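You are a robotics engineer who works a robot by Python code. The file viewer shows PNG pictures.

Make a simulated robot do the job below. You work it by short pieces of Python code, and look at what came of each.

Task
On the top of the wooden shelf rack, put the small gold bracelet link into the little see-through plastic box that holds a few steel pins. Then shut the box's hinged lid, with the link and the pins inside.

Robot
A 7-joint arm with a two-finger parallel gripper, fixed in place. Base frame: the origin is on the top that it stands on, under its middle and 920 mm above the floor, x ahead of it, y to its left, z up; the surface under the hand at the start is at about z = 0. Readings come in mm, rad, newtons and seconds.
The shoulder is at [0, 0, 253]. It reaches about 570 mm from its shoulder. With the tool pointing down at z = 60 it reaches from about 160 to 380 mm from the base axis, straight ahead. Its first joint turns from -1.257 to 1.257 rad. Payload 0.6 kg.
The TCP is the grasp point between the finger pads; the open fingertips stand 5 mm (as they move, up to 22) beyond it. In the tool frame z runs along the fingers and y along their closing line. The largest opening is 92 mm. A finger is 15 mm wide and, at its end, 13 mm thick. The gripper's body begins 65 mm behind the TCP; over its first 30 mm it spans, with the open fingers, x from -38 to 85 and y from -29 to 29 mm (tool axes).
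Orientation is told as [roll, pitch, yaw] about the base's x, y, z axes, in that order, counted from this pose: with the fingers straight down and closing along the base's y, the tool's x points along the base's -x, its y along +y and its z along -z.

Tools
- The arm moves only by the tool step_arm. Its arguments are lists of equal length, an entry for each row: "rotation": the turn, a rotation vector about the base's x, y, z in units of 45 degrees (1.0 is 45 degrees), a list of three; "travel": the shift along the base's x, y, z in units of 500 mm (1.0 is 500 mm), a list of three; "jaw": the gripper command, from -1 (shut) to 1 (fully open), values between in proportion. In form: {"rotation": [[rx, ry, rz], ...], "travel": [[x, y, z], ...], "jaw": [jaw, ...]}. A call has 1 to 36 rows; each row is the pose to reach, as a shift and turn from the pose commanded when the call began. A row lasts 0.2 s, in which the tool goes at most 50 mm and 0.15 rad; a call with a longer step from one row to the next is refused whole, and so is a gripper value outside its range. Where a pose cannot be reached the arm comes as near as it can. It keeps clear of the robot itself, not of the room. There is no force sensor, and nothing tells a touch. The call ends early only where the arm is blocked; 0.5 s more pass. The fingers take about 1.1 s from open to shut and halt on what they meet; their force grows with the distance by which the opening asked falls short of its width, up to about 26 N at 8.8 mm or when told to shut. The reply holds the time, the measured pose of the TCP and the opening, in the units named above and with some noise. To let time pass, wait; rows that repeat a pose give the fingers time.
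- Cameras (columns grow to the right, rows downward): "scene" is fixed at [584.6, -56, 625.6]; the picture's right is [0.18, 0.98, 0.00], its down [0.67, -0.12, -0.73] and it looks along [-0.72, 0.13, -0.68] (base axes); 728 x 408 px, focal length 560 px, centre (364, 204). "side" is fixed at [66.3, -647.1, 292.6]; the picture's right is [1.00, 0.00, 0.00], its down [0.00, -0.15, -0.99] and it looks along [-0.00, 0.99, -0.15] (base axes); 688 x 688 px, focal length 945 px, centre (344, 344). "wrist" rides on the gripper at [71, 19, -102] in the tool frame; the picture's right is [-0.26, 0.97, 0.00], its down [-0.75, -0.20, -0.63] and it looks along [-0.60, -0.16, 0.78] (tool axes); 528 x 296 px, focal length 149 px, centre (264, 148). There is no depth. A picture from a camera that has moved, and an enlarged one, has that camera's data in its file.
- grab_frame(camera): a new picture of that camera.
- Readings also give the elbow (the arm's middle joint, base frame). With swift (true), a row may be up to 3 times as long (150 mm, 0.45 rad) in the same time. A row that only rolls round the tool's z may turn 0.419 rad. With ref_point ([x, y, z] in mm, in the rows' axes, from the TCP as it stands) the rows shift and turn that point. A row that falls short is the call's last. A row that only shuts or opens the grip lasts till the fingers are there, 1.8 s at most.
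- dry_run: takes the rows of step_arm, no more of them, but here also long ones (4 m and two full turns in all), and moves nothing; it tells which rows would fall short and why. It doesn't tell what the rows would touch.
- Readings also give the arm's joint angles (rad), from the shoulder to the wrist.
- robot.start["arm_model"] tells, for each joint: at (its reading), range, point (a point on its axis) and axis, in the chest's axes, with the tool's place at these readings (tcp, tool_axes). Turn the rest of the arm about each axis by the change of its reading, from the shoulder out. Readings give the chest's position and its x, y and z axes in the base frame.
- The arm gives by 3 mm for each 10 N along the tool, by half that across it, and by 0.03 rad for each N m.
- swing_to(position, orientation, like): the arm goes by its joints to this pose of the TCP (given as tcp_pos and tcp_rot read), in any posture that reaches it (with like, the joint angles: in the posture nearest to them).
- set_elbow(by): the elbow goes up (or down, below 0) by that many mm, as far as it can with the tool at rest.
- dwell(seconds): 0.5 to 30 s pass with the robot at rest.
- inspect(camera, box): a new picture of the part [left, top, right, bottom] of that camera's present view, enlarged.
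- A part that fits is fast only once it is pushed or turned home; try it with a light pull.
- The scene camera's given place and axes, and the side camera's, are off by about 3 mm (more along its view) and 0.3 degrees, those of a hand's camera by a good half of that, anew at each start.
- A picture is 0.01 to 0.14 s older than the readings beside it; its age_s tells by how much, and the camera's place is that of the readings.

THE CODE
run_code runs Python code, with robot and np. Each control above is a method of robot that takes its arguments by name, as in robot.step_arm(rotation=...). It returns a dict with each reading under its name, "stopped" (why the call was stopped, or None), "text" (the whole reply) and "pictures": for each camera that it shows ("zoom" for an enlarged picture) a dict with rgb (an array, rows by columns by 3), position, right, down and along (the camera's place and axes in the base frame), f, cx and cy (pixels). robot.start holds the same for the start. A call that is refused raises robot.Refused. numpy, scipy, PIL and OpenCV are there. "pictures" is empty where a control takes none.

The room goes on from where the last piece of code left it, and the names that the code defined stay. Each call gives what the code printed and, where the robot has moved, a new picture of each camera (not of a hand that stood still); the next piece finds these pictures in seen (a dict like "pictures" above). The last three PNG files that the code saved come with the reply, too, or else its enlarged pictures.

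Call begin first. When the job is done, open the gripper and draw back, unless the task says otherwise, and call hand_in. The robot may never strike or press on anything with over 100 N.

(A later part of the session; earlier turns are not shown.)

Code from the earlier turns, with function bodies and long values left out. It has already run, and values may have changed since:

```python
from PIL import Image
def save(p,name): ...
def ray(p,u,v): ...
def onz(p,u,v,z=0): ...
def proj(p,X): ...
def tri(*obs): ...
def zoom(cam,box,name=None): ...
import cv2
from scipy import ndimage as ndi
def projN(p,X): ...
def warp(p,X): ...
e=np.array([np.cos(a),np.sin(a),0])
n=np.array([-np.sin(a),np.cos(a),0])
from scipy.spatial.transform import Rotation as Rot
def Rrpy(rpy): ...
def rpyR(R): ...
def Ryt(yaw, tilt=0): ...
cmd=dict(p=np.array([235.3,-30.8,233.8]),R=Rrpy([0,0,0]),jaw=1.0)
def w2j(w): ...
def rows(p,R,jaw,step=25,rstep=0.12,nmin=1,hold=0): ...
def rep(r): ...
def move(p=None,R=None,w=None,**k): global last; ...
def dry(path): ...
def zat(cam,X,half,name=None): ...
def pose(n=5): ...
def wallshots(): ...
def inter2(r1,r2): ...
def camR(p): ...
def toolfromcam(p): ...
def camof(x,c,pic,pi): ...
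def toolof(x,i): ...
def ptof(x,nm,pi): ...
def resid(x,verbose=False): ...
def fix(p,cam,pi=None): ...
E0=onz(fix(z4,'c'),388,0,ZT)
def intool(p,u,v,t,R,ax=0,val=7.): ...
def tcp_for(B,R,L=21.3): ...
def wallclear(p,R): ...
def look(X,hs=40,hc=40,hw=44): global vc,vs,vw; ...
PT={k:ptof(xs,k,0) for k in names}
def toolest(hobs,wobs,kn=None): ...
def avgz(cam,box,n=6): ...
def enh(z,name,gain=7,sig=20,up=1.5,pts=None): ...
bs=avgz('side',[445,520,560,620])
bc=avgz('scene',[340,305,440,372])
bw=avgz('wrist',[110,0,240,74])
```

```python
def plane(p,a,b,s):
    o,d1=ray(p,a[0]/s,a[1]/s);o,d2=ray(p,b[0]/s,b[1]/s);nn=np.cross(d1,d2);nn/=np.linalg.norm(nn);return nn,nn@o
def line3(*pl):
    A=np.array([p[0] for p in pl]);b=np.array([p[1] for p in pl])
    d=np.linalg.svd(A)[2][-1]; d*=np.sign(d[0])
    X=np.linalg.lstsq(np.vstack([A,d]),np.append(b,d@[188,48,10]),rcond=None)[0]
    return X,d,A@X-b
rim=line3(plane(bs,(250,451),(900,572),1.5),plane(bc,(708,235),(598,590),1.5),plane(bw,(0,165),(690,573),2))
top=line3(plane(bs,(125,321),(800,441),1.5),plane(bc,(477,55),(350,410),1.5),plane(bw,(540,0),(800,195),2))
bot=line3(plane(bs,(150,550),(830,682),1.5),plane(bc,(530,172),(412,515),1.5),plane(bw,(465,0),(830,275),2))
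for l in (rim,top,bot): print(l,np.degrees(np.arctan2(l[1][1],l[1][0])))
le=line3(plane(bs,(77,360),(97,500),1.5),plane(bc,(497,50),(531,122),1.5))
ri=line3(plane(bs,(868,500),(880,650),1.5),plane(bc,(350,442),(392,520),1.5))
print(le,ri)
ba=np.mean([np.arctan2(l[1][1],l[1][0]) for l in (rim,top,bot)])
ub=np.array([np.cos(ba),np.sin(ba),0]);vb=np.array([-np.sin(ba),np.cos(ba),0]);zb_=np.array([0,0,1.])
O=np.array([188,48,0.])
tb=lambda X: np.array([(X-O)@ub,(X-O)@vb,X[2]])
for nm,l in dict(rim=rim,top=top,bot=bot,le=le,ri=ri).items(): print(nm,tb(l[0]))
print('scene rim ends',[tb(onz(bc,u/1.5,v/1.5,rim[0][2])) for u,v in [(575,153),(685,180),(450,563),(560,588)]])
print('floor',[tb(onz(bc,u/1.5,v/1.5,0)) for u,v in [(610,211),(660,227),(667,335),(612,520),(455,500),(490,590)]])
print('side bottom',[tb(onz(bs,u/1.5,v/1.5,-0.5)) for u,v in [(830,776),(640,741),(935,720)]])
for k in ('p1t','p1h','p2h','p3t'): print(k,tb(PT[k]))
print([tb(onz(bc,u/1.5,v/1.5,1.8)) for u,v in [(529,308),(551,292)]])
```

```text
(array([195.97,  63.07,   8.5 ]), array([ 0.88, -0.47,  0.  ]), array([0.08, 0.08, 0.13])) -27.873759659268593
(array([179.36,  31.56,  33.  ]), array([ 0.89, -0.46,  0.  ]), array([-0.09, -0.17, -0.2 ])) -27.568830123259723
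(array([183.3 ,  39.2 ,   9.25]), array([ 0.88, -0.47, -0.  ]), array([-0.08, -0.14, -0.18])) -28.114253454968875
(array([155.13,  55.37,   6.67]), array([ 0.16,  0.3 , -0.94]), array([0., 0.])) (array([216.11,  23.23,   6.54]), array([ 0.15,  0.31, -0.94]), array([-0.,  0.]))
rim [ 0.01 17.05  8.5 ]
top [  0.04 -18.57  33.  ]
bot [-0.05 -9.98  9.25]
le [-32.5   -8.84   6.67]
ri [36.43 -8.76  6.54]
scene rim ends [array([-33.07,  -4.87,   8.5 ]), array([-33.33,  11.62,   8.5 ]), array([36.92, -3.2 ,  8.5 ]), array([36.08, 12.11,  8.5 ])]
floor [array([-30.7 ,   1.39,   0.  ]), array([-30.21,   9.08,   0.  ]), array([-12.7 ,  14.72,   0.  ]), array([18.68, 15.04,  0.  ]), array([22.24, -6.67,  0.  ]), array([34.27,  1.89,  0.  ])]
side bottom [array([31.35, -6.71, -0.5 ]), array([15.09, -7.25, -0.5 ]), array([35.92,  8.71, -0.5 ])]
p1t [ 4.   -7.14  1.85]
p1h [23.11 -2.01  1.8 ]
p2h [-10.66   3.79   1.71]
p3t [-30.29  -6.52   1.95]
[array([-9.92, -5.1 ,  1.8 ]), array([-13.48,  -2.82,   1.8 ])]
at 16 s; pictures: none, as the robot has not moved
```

```python
fb=lambda u,v,z: O+u*ub+v*vb+z*zb_
yb=90+np.degrees(ba); Rb=Ryt(yb,8.5); print(yb)
r=move(cmd['p']+[8,-5,17],step=6)
r=move(tcp_for(fb(6,14,22),Rb),Rb,step=10,rstep=0.08)
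r=move(tcp_for(fb(6,3.5,16),Rb),Rb,step=5,hold=2)
look(fb(4,2,18),57,60,50)
```

```text
62.147718920834265
t 17.4 tcp [127.4, 107.2, 43.2] rot [-0.002, -0.152, 1.97] w 11.8 stopped None q [-0.417, 0.494, 0.093, 2.498, -0.108, 0.134, -1.457] elbow [100.5, 46.8, 407.6]
   cmd [127.73 108.49  44.87] err [-0.33 -1.29 -1.67] rot err [ 0.24 -0.02  0.16]
t 20.3 tcp [199.2, 55.6, 43.3] rot [0.001, -0.145, 1.085] w 11.8 stopped None q [-0.178, 0.555, -0.051, 2.327, -0.147, 0.175, -0.918] elbow [118.5, 22.5, 402.6]
   cmd [198.37  54.79  43.07] err [0.83 0.81 0.23] rot err [-0.14  0.14  0.03]
t 21.4 tcp [193.5, 46.1, 36.3] rot [0.001, -0.145, 1.085] w 11.8 stopped None q [-0.147, 0.576, -0.07, 2.361, -0.162, 0.126, -0.97] elbow [120.2, 17.3, 396.6]
   cmd [193.47  45.51  37.07] err [ 0.03  0.59 -0.77] rot err [-0.14  0.14  0.03]
at 21 s; pictures: scene, wrist, side, a.png, b.png, c.png
```

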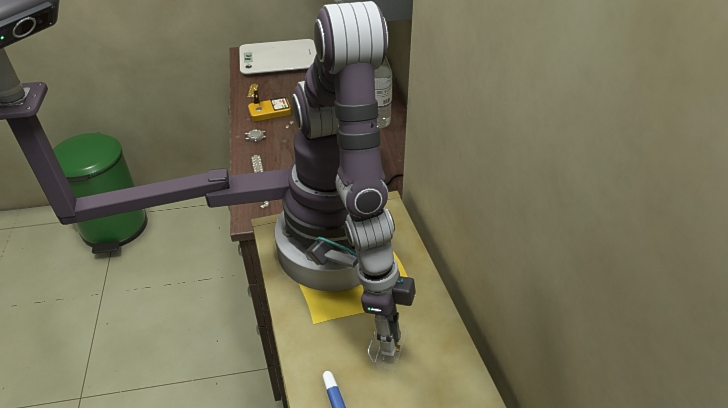

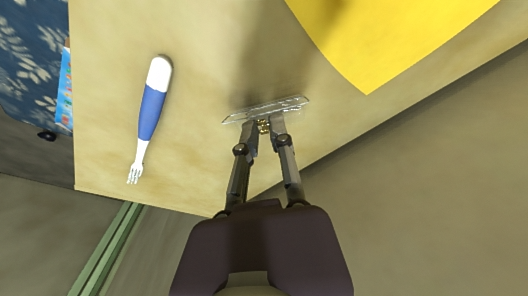

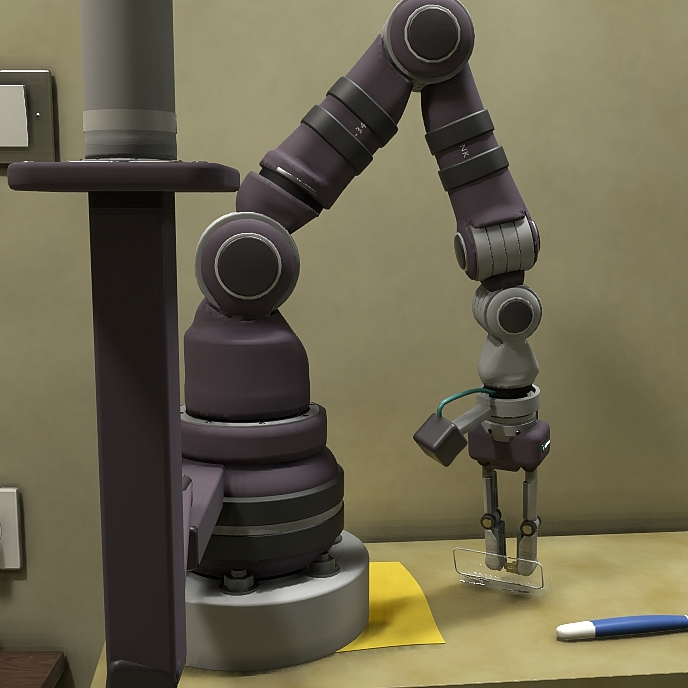

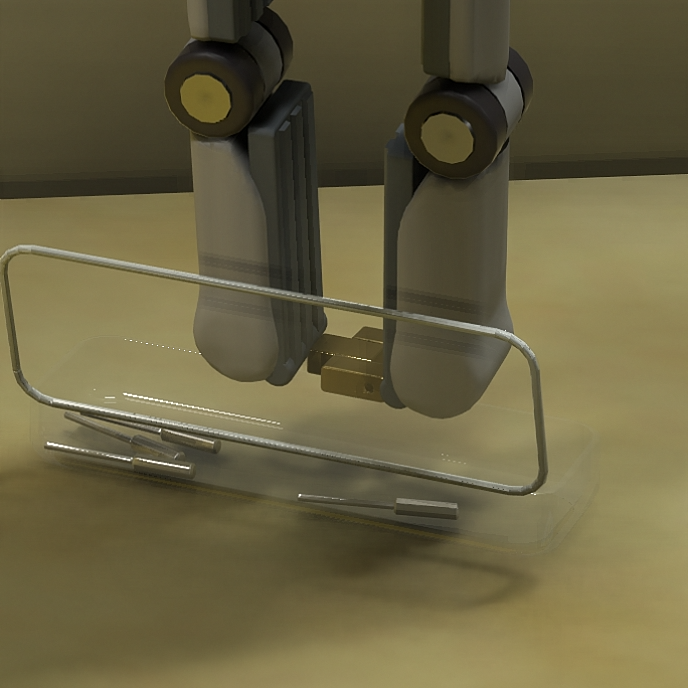

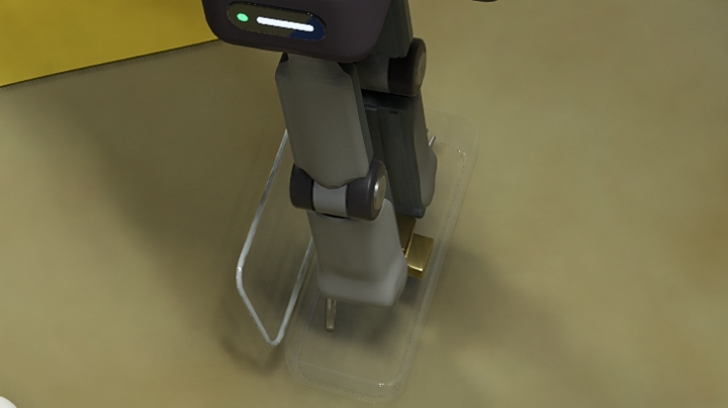

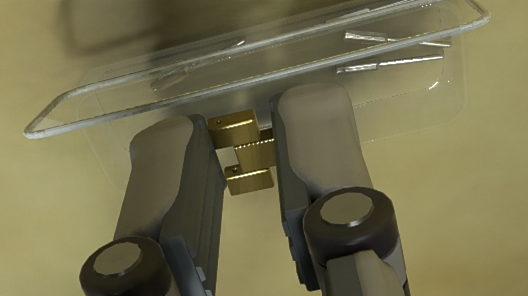

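```python
X3,e3=tri((vc,422,270),(vw,231,195)); print('far prong tip',tb(X3),e3)
X4,e4=tri((vc,433,238),(vw,274,186),(vs,365,327)); print('far prong rear',tb(X4),e4)
X2,e2=tri((vs,331,371),(vw,255,120)); print('near prong rear',tb(X2),e2)
print(tb(np.array(last['tcp_pos'])+21.3*Rb[:,2]))
```

```text
far prong tip [13.03 14.5  17.48] [0.09558328927938096, 0.09558328927932984]
far prong rear [ 5.01 14.78 17.19] [0.32282348883620826, 0.056570387066026795, 0.3562424783322846]
near prong rear [ 5.06  0.72 15.81] [0.3249248279235698, 0.32492482792359123]
[ 5.75  4.04 15.23]
at 21 s; pictures: none, as the robot has not moved
```

```python
r=move(cmd['p']-2*vb-1.5*ub+[0,0,-2],step=2)
r=move(cmd['p']+[0,0,-8.2],step=2.5,hold=2)
look(fb(2,2,12),57,60,50)
print(tb(np.array(last['tcp_pos'])+21.3*Rb[:,2]))
```

```text
t 22.1 tcp [191.8, 45.5, 34.1] rot [0.001, -0.145, 1.085] w 11.8 stopped None q [-0.145, 0.583, -0.07, 2.374, -0.162, 0.108, -0.976] elbow [121.8, 16.4, 398.9]
   cmd [191.21  44.44  35.07] err [ 0.59  1.06 -0.97] rot err [-0.14  0.14  0.03]
t 23.3 tcp [190.9, 45.0, 26.0] rot [0.001, -0.145, 1.085] w 11.8 stopped None q [-0.141, 0.63, -0.07, 2.365, -0.164, 0.068, -0.983] elbow [130.6, 19.1, 393.3]
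   cmd [191.21  44.44  26.87] err [-0.31  0.56 -0.87] rot err [-0.14  0.14  0.03]
[3.97 1.85 4.93]
at 23 s; pictures: scene, wrist, side, a.png, b.png, c.png
```

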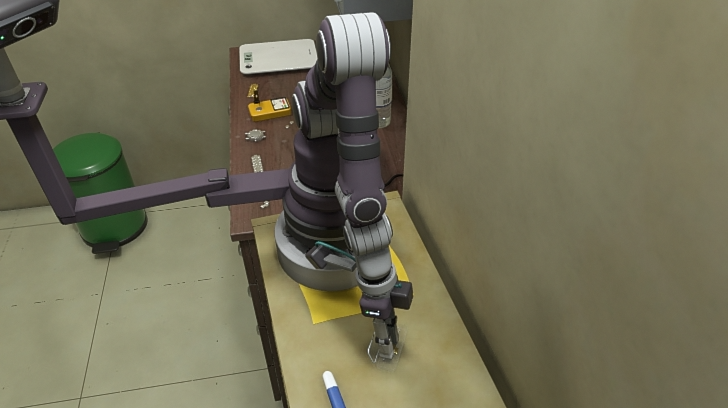

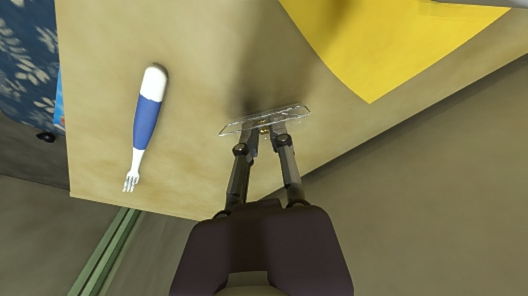

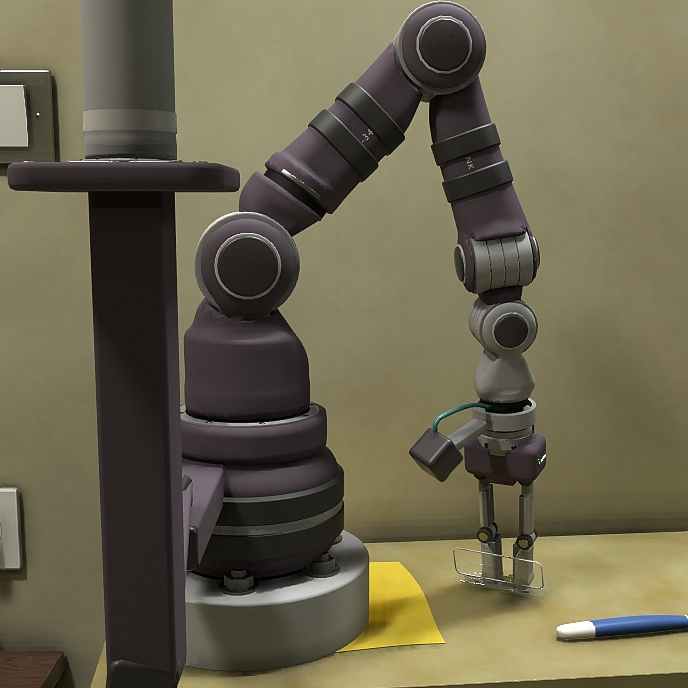

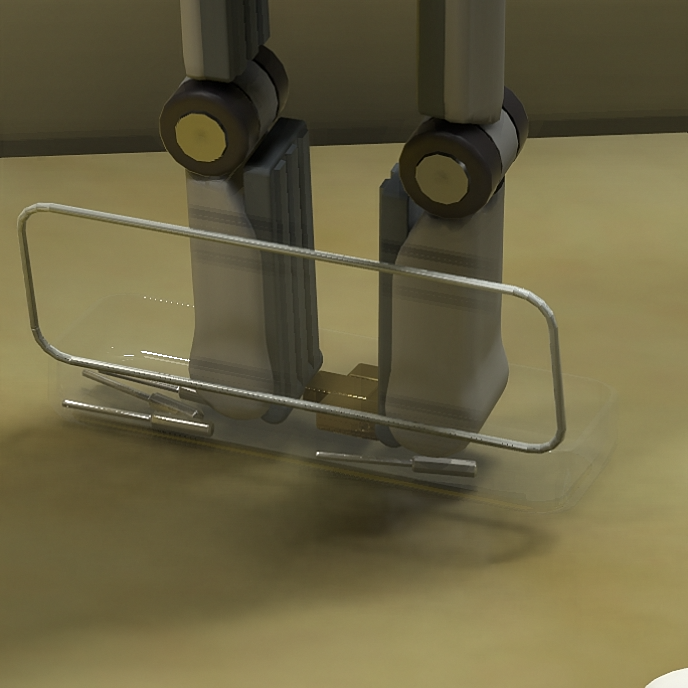

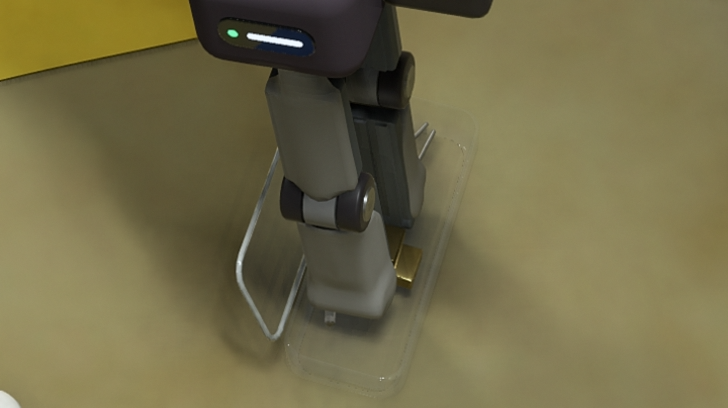

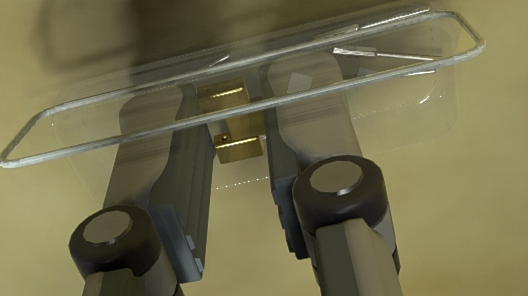

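```python
r=move(w=17,hold=4)
zat('side',fb(2,2,10),57,'d.png')
r=move(cmd['p']+[0,0,12]+1*vb,step=3)
r=move(cmd['p']+[0,0,38]+4*vb,step=10,hold=1)
look(fb(2,2,12),57,55,50)
```

```text
t 24.7 tcp [190.9, 45.1, 26.0] rot [0.001, -0.145, 1.085] w 17.2 stopped None q [-0.141, 0.63, -0.07, 2.365, -0.164, 0.068, -0.981] elbow [130.6, 19.1, 393.3]
   cmd [191.21  44.44  26.87] err [-0.31  0.66 -0.87] rot err [-0.14  0.14  0.03]
t 26.1 tcp [191.3, 46.4, 39.2] rot [0.001, -0.145, 1.085] w 17.2 stopped None q [-0.147, 0.56, -0.068, 2.379, -0.161, 0.124, -0.97] elbow [121.2, 15.7, 400.5]
   cmd [191.68  45.32  38.87] err [-0.38  1.08  0.33] rot err [-0.14  0.14  0.03]
t 27.2 tcp [194.2, 50.5, 74.3] rot [0.0, -0.145, 1.087] w 17.2 stopped None q [-0.162, 0.365, -0.063, 2.372, -0.15, 0.321, -0.929] elbow [88.3, 13.4, 423.4]
   cmd [193.54  48.86  76.87] err [ 0.66  1.64 -2.57] rot err [-0.17  0.09  0.13]
at 27 s; pictures: scene, wrist, side, a.png, b.png, c.png
```

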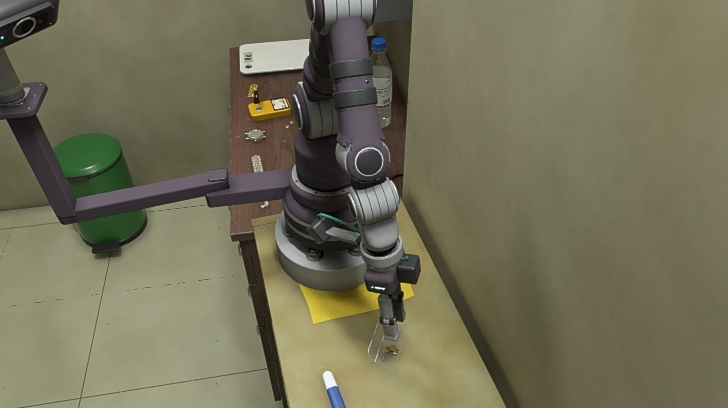

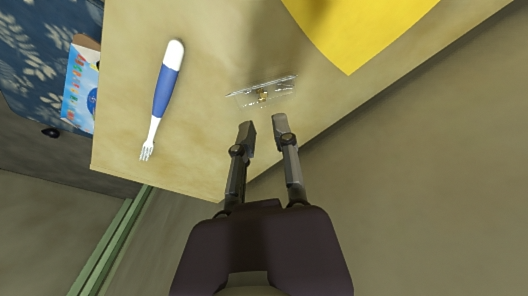

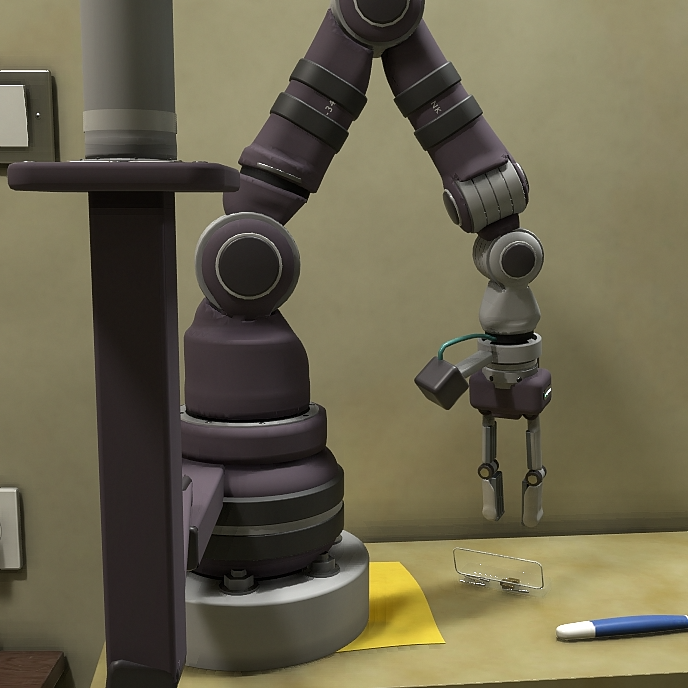

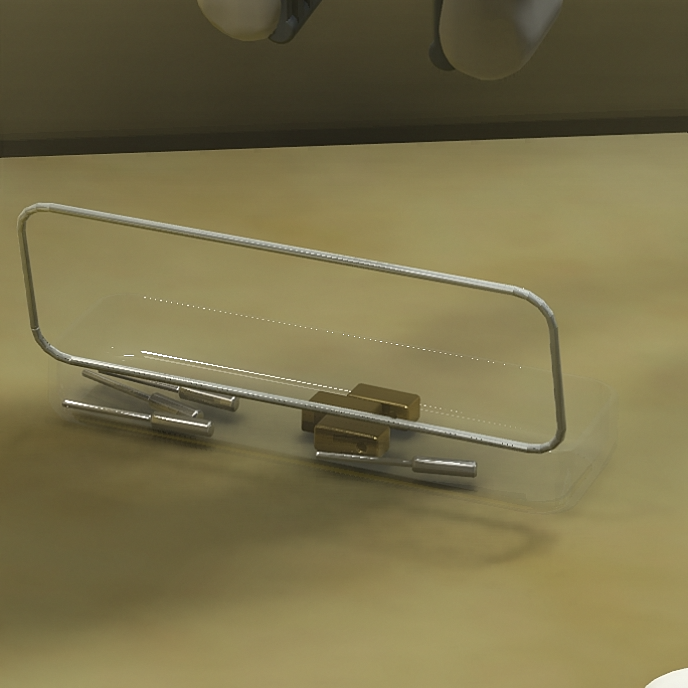

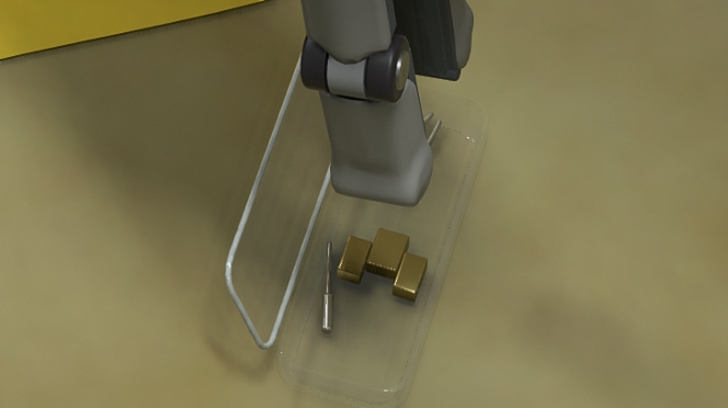

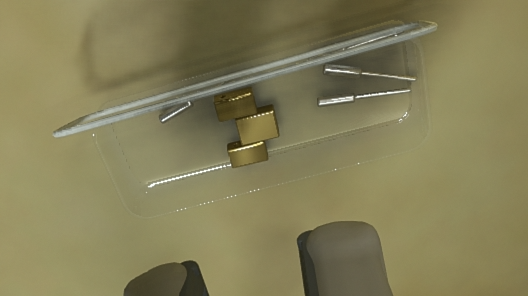

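```python
Rv=Ryt(yb,0); UC=1.8
r=move(tcp_for(fb(UC,-32,54),Rv),Rv,w=0,step=10,hold=1)
r=move(tcp_for(fb(UC,-31,28),Rv),Rv,step=7,hold=2)
look(fb(2,-10,20),57,60,50)
print(tb(np.array(last['tcp_pos'])+21.3*Rv[:,2]))
```

```text
t 28.5 tcp [176.9, 19.5, 75.0] rot [0.001, -0.001, 1.089] w 0.0 stopped None q [-0.182, 0.335, -0.091, 2.412, -0.033, 0.396, -0.977] elbow [82.8, 11.5, 424.8]
   cmd [174.64  18.87  75.3 ] err [ 2.26  0.63 -0.3 ] rot err [0.08 0.02 0.25]
t 29.7 tcp [175.0, 19.1, 49.0] rot [0.001, -0.001, 1.089] w 0.0 stopped None q [-0.176, 0.478, -0.086, 2.41, -0.042, 0.255, -0.976] elbow [107.8, 17.0, 409.5]
   cmd [175.11  19.75  49.3 ] err [-0.11 -0.65 -0.3 ] rot err [0.08 0.02 0.25]
[  2.01 -31.63  27.7 ]
at 30 s; pictures: scene, wrist, side, a.png, b.png, c.png
```

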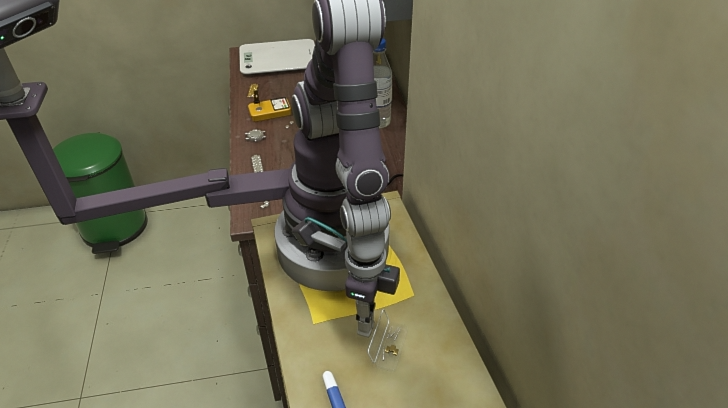

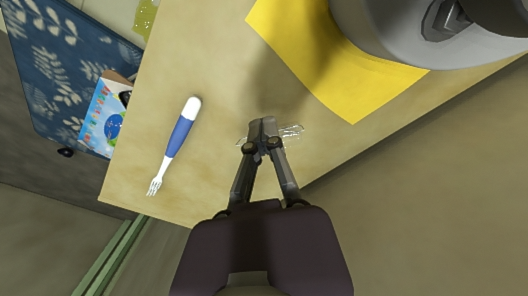

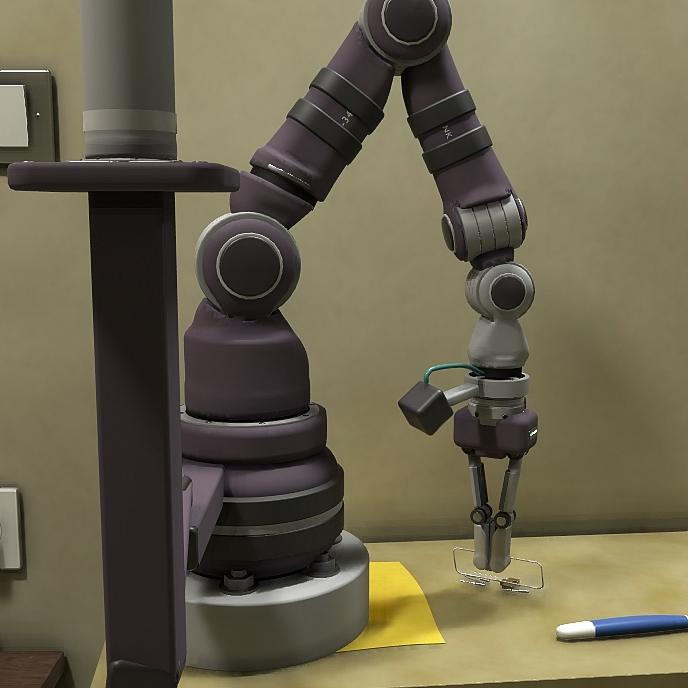

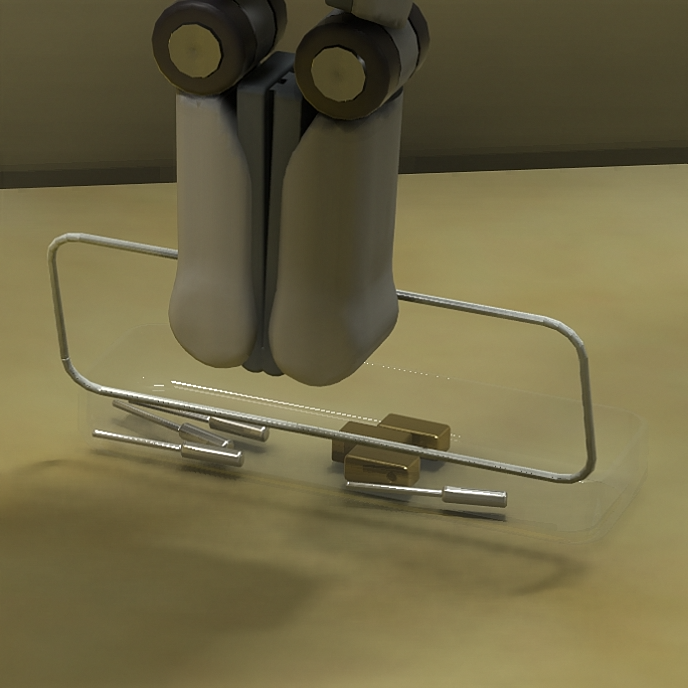

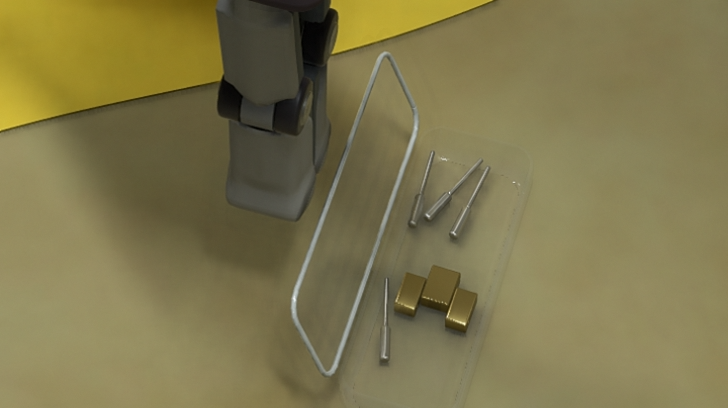

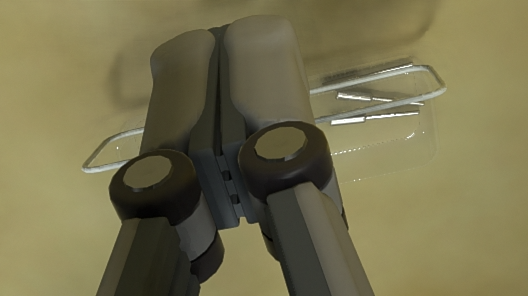

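```python
r=move(tcp_for(fb(UC,-19,28.5),Rv),Rv,step=1.5,hold=1)
look(fb(2,-5,20),57,60,50)
print(tb(np.array(last['tcp_pos'])+21.3*Rv[:,2]))
print(proj(vs,PT['p3t']),proj(vs,PT['p1h']),proj(vc,PT['p3t']))
```

```text
t 31.9 tcp [181.2, 30.1, 50.6] rot [0.001, -0.001, 1.087] w 0.0 stopped None q [-0.213, 0.487, -0.058, 2.374, -0.028, 0.284, -0.916] elbow [108.0, 22.8, 410.1]
   cmd [180.71  30.36  49.8 ] err [ 0.49 -0.26  0.8 ] rot err [0.08 0.02 0.13]
[  2.35 -19.    29.3 ]
[ 81.58 444.12] [493.86 511.33] [408.27 146.15]
at 32 s; pictures: scene, wrist, side, a.png, b.png, c.png
```

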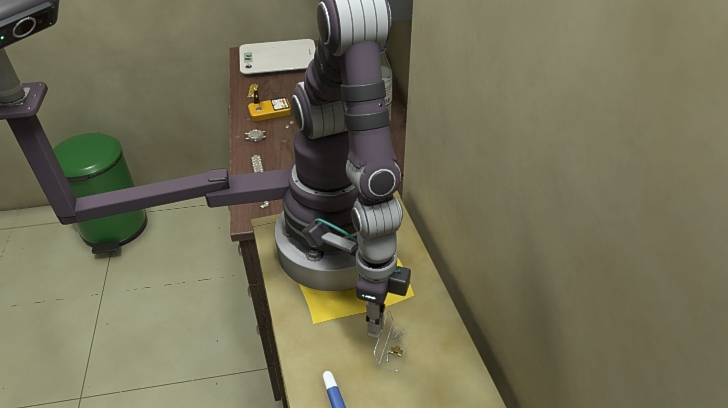

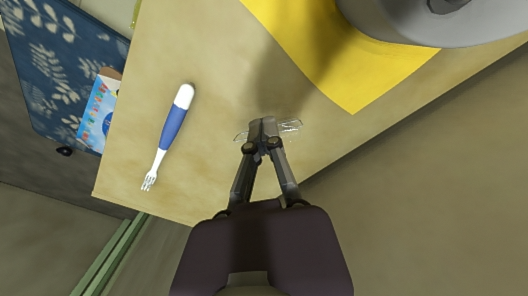

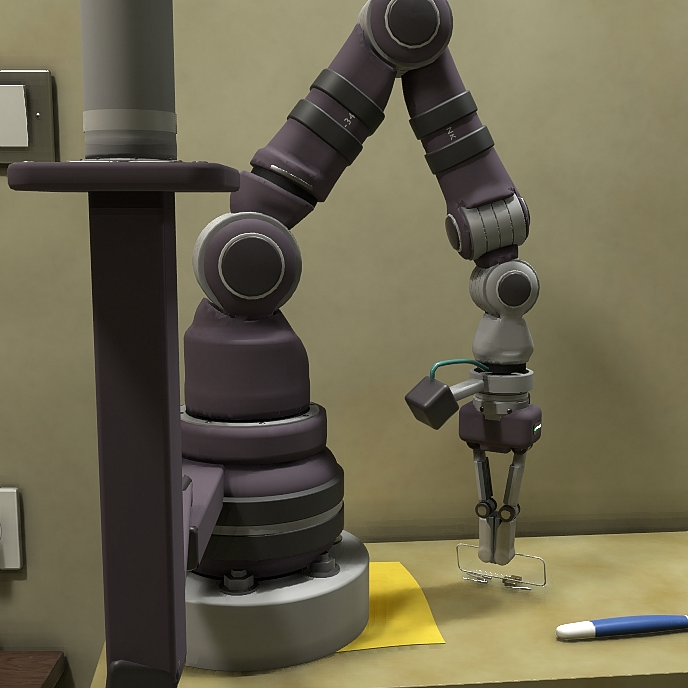

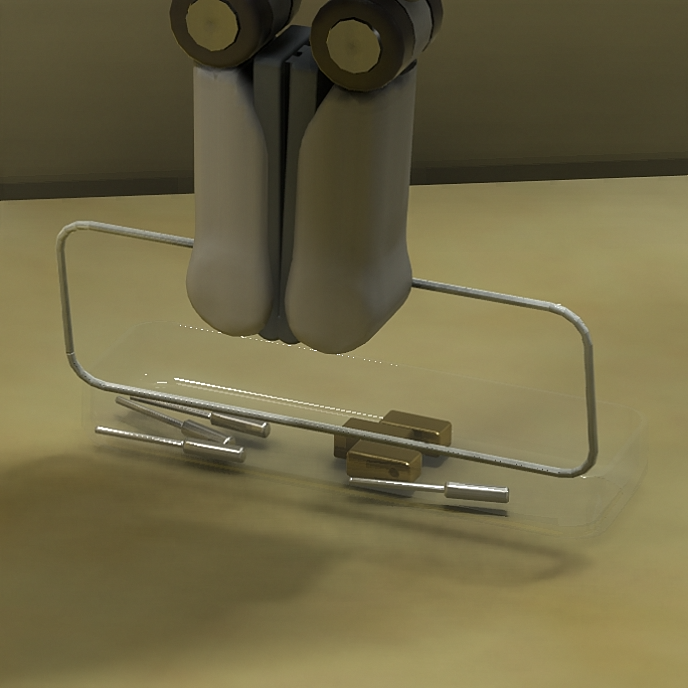

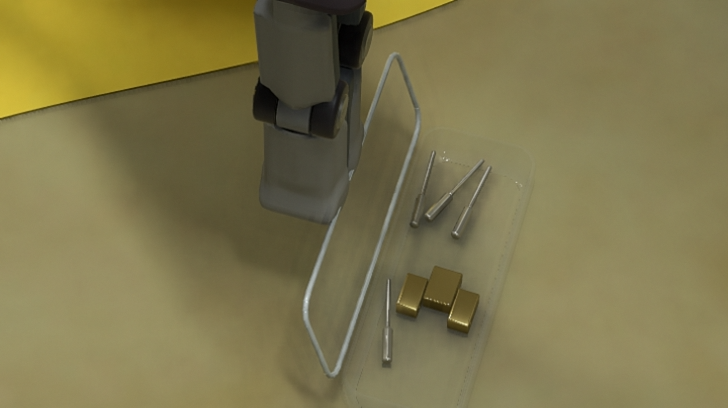

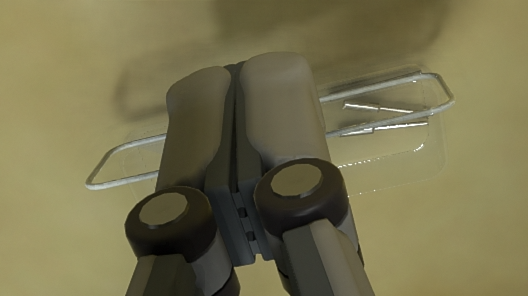

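```python
r=move(cmd['p']-6*vb,step=3)
r=move(cmd['p']+[0,0,50],step=12)
Rp=Ryt(yb-90,0)
r=move(fb(UC,0,100),Rp,w=52,step=15,hold=2)
bs=avgz('side',[445,515,560,615],4); bc=avgz('scene',[340,305,445,380],4)
u_,v_=proj(robot.grab_frame(camera='wrist')['pictures']['wrist'],fb(2,5,10))
bw=avgz('wrist',[int(u_-70),int(max(0,v_-45)),int(u_+70),int(max(0,v_-45)+85)],4)
enh(bs,'a.png');enh(bc,'b.png');enh(bw,'c.png',up=2)
```

```text
t 33.1 tcp [178.1, 26.3, 49.3] rot [0.001, -0.001, 1.087] w 0.0 stopped None q [-0.197, 0.48, -0.07, 2.395, -0.035, 0.271, -0.942] elbow [103.6, 21.4, 412.3]
   cmd [177.91  25.06  49.8 ] err [ 0.19  1.24 -0.5 ] rot err [0.08 0.02 0.13]
t 34.5 tcp [177.0, 25.9, 99.2] rot [0.001, -0.001, 1.087] w 0.0 stopped None q [-0.202, 0.209, -0.073, 2.389, -0.017, 0.545, -0.948] elbow [61.3, 10.7, 435.7]
   cmd [177.91  25.06  99.8 ] err [-0.91  0.84 -0.6 ] rot err [0.08 0.02 0.13]
t 37.8 tcp [191.9, 47.9, 98.7] rot [0.001, 0.004, -0.488] w 52.3 stopped None q [-0.225, 0.276, 0.023, 2.288, 0.005, 0.579, 0.731] elbow [71.3, 20.1, 429.3]
   cmd [189.59  47.16 100.  ] err [ 2.31  0.74 -1.3 ] rot err [ 0.16  0.18 -0.11]
at 38 s; pictures: scene, wrist, side, a.png, b.png, c.png
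```

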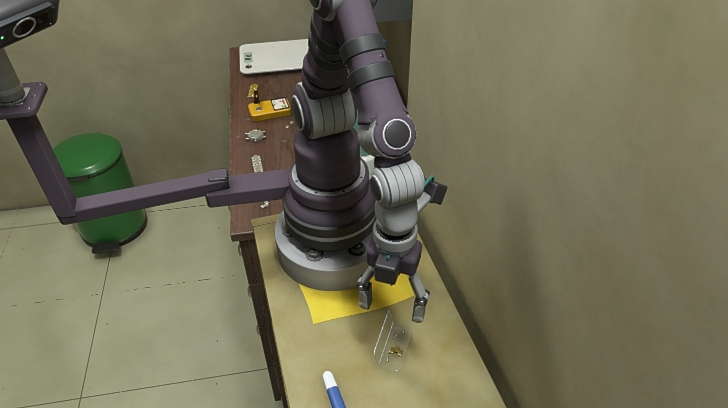

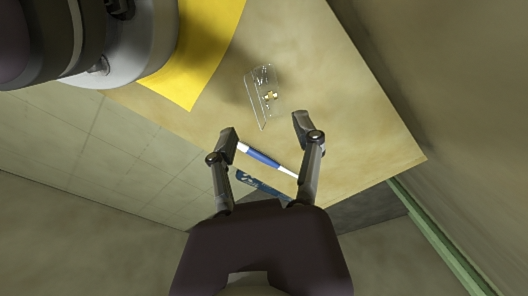

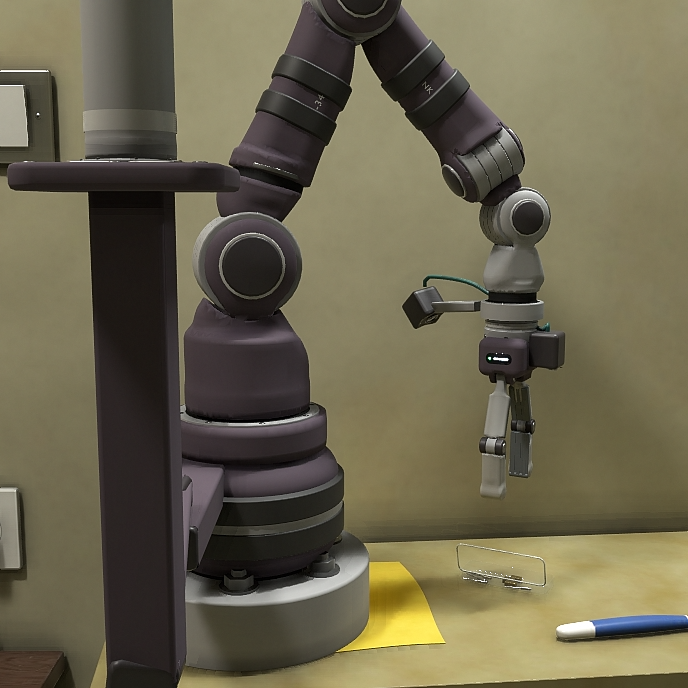

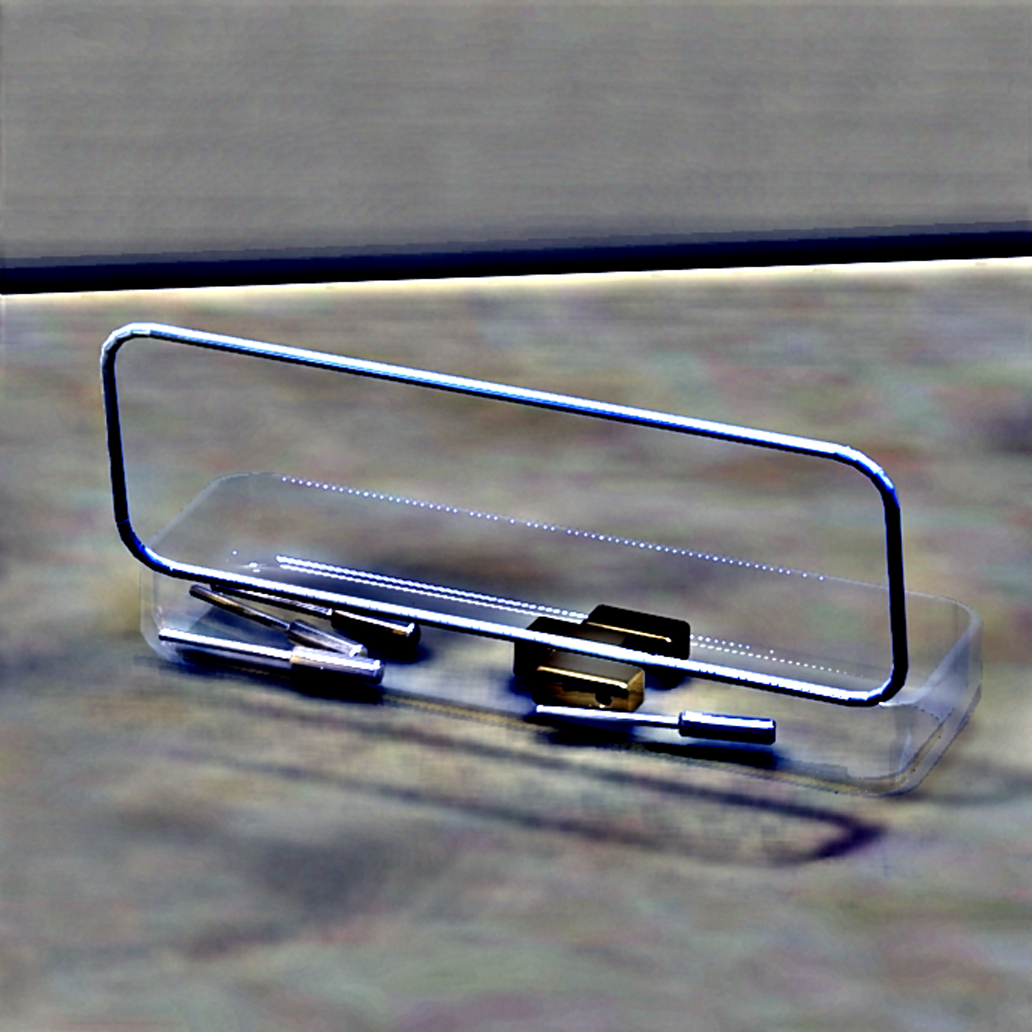

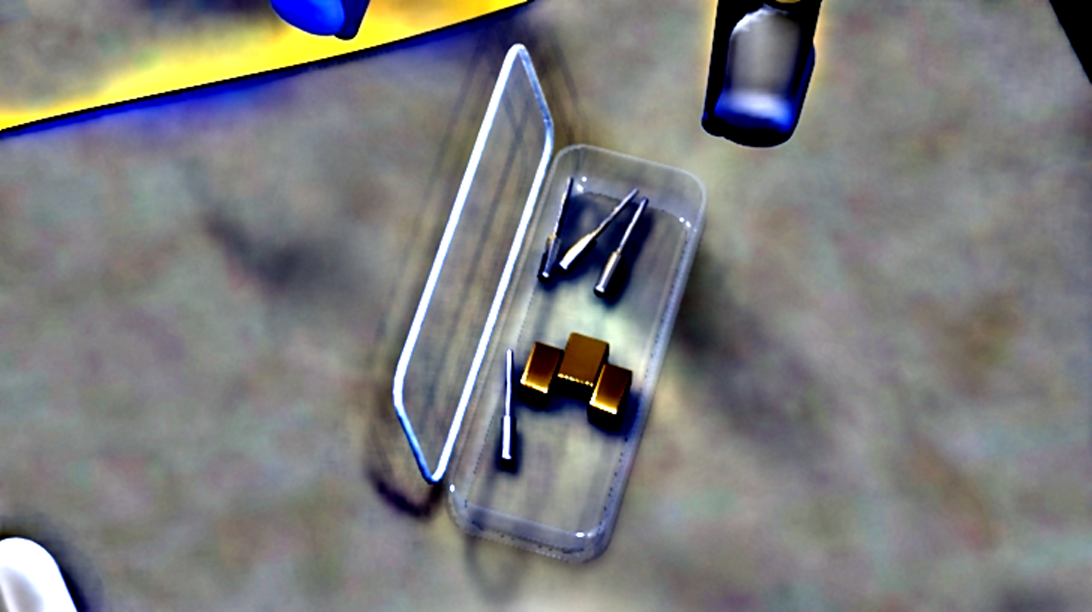

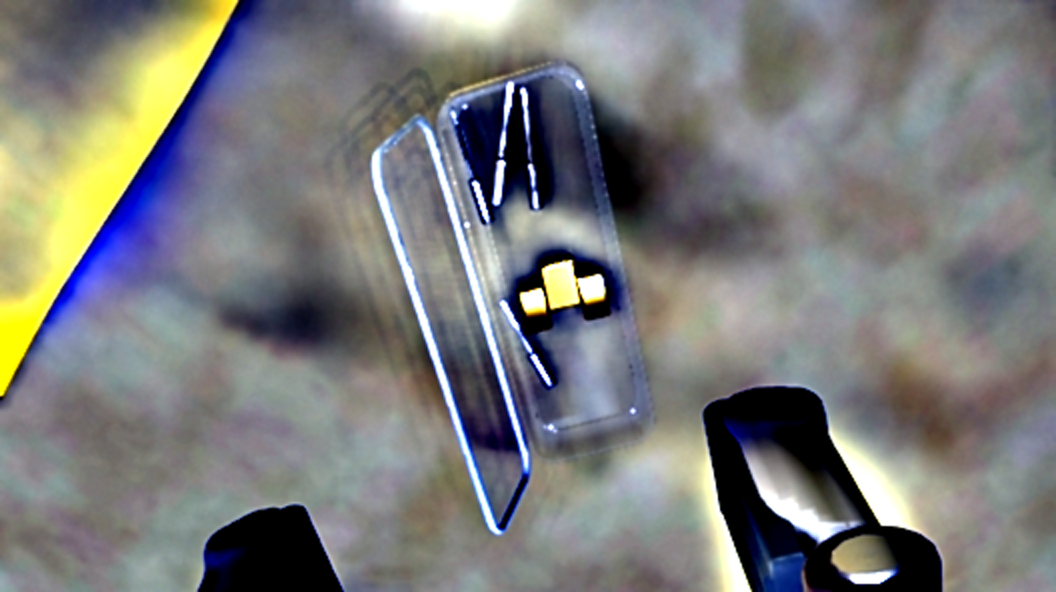

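```python
rim=line3(plane(bs,(283,478),(822,577),1.5),plane(bc,(703,220),(607,540),1.5))
top=line3(plane(bs,(155,331),(830,450),1.5),plane(bc,(510,57),(400,380),1.5))
bot=line3(plane(bs,(175,570),(850,700),1.5),plane(bc,(546,160),(443,470),1.5))
for nm,l in dict(rim=rim,top=top,bot=bot).items(): print(nm,tb(l[0]),np.degrees(np.arctan2(l[1][1],l[1][0])))
print('ends',[tb(onz(bc,u/1.5,v/1.5,8.5)) for u,v in [(590,146),(680,169),(480,515),(570,537)]])
def Rlean(yaw,lean):
    return Rot.from_rotvec(-np.radians(lean)*ub).as_matrix()@Ryt(yaw,0)
Rp=Rlean(yb-90,12); print(Rp[:,2]@vb)
def wall2(p,R):
    pts=np.array([[79,21,-112],[0,0,-184],[0,40,-15],[20,29,-70]]); return 16-((p+pts@R.T)-E0)@n
print(wall2(fb(UC,7.4,26),Rp))
dry([(fb(UC,7.4,70),Rp),(fb(UC,7.4,26),Rp)])
```

```text
rim [-0.03 22.68  8.53] -27.764079717088897
top [  0.1  -11.07  33.49] -27.47946014614838
bot [ 0.01 -4.29  9.41] -27.723231705714433
ends [array([-33.19,   1.6 ,   8.5 ]), array([-33.26,  16.7 ,   8.5 ]), array([37.06,  3.2 ,  8.5 ]), array([36.54, 17.25,  8.5 ])]
-0.2079116908177593
[37.22 85.2  81.87 70.33]
every row is in reach
at 38 s; pictures: scene, wrist, side
```

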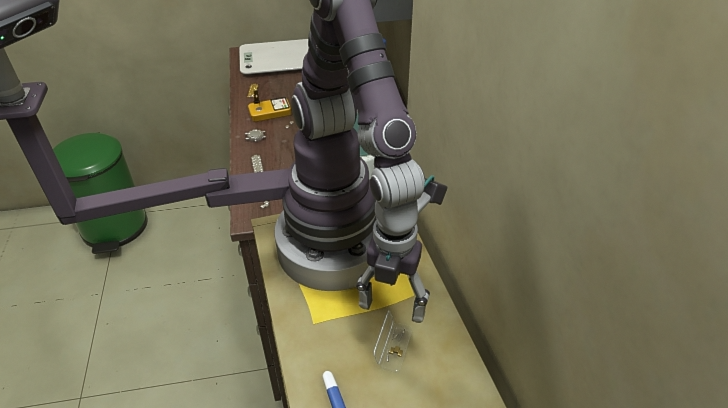

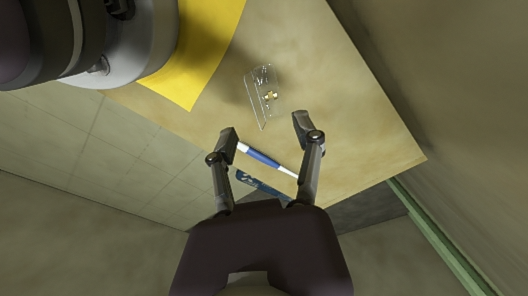

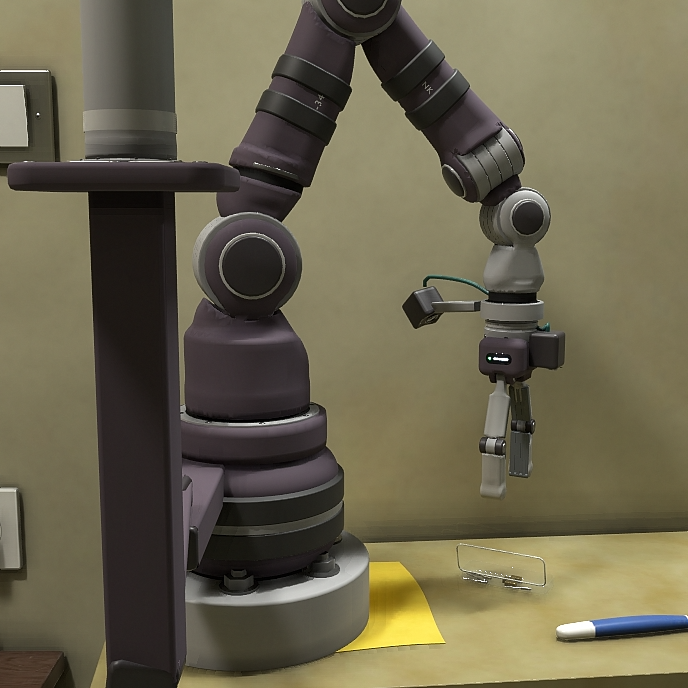

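```python
r=move(fb(UC,7.4,70),Rp,step=10,rstep=0.06,hold=1)
r=move(fb(UC,7.4,42),Rp,step=6,hold=1)
print(tb(np.array(last['tcp_pos'])))
r=move(fb(UC,7.4,29.5),Rp,step=4,hold=2)
print(tb(np.array(last['tcp_pos'])))
look(fb(2,7,18),57,70,60)
```

```text
t 39.2 tcp [191.0, 54.5, 70.8] rot [-0.206, -0.004, -0.487] w 52.1 stopped None q [-0.38, 0.529, 0.07, 2.114, 0.202, 0.654, 0.82] elbow [104.4, 44.5, 405.0]
   cmd [193.05  53.7   70.  ] err [-2.05  0.8   0.8 ] rot err [ 0.07 -0.29 -0.05]
t 40.6 tcp [194.5, 53.3, 42.2] rot [-0.206, -0.004, -0.487] w 52.1 stopped None q [-0.375, 0.668, 0.066, 2.084, 0.195, 0.545, 0.829] elbow [124.4, 50.5, 387.9]
   cmd [193.05  53.7   42.  ] err [ 1.45 -0.4   0.2 ] rot err [ 0.07 -0.29 -0.05]
[ 3.27  7.72 42.2 ]
t 41.8 tcp [192.1, 54.7, 29.9] rot [-0.203, -0.003, -0.487] w 52.1 stopped None q [-0.377, 0.723, 0.066, 2.077, 0.194, 0.497, 0.838] elbow [132.9, 55.0, 378.8]
   cmd [193.05  53.7   29.5 ] err [-0.95  1.    0.4 ] rot err [ 0.25 -0.32 -0.05]
[ 0.49  7.84 29.9 ]
at 42 s; pictures: scene, wrist, side, a.png, b.png, c.png
```

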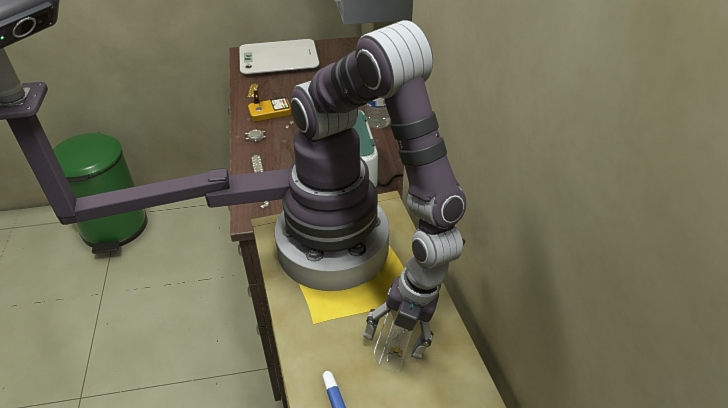

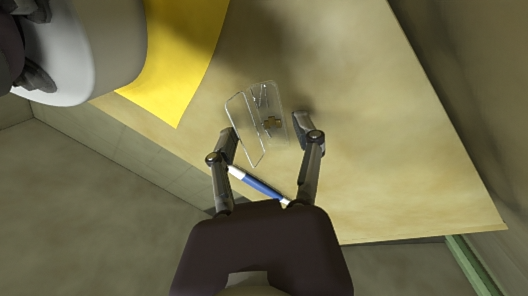

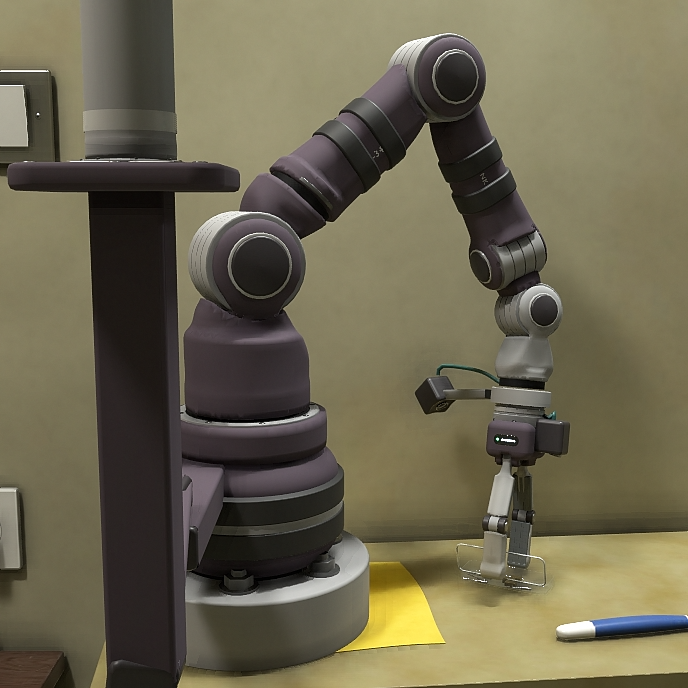

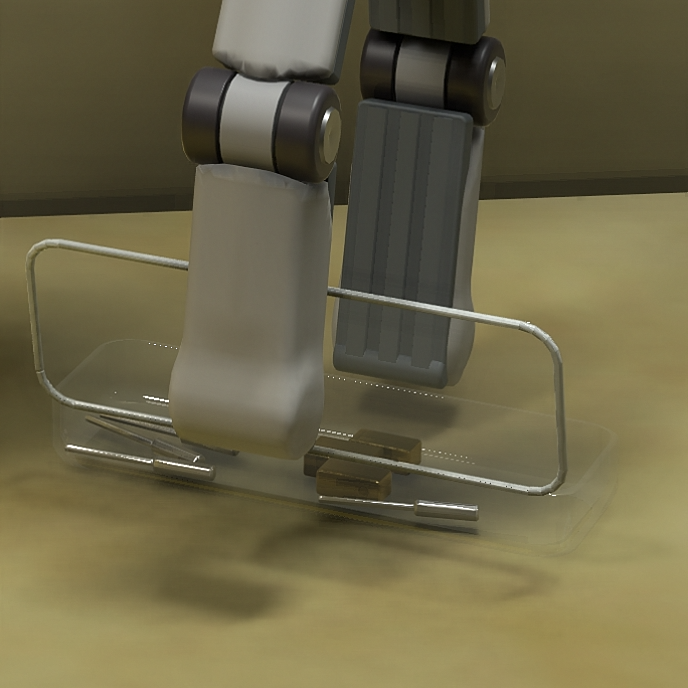

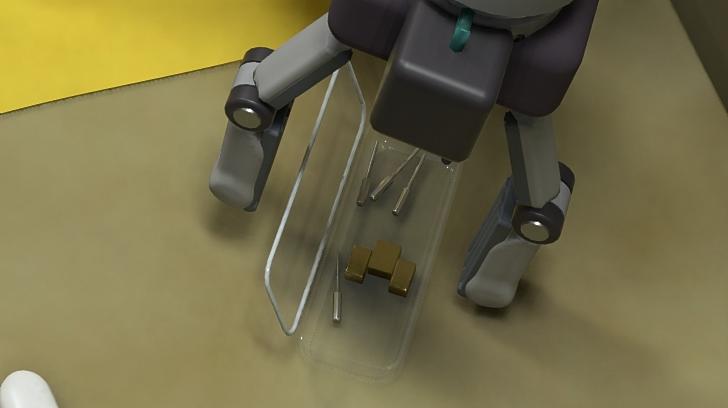

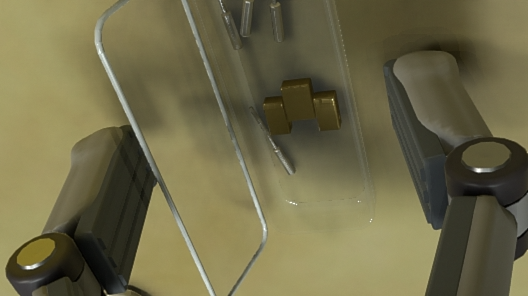

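```python
Kf=tri((vc,535,230),(vs,497,80));Kr=tri((vc,246,118),(vs,331,132)); print(tb(Kf[0]),Kf[1],tb(Kr[0]),Kr[1])
print('pad lip',tb(tri((vc,459,291),(vs,446,378))[0]))
low=Kf[0]+Rp@[0,-2.3,34.7]; print('lowest',tb(low)[2]-5.5)
dz=low[2]-5.5-1.8
r=move(cmd['p']+[0,0,-min(dz,4)]+1.0*ub,step=2,hold=1)
for w in (46,41,37):
    r=move(w=w,hold=2)
look(fb(2,7,18),57,70,70)
```

```text
[11.32 47.31 43.9 ] [0.16717340270760367, 0.16717340270758618] [ 11.37 -23.32  58.53] [0.035740763466273674, 0.03574076346629234]
pad lip [10.24 30.74  8.13]
lowest 4.935320799782119
t 42.5 tcp [193.8, 53.9, 26.7] rot [-0.205, -0.003, -0.488] w 52.1 stopped None q [-0.375, 0.74, 0.065, 2.066, 0.194, 0.49, 0.836] elbow [132.3, 54.9, 378.2]
   cmd [193.93  53.23  26.36] err [-0.13  0.67  0.34] rot err [ 0.14 -0.27 -0.11]
t 43.5 tcp [193.9, 53.9, 26.7] rot [-0.209, 0.005, -0.487] w 46.1 stopped None q [-0.372, 0.744, 0.063, 2.058, 0.19, 0.501, 0.831] elbow [132.2, 54.7, 377.5]
   cmd [193.93  53.23  26.36] err [-0.03  0.67  0.34] rot err [ 0.16  0.24 -0.05]
t 44.5 tcp [193.9, 53.9, 26.7] rot [-0.209, 0.005, -0.487] w 41.3 stopped None q [-0.372, 0.744, 0.063, 2.058, 0.19, 0.501, 0.831] elbow [132.2, 54.7, 377.5]
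   cmd [193.93  53.23  26.36] err [-0.03  0.67  0.34] rot err [ 0.16  0.24 -0.05]
t 45.5 tcp [193.9, 53.9, 26.7] rot [-0.209, 0.005, -0.487] w 37.0 stopped None q [-0.372, 0.744, 0.063, 2.058, 0.19, 0.501, 0.831] elbow [132.2, 54.7, 377.5]
   cmd [193.93  53.23  26.36] err [-0.03  0.67  0.34] rot err [ 0.16  0.24 -0.05]
at 46 s; pictures: scene, wrist, side, a.png, b.png, c.png
```

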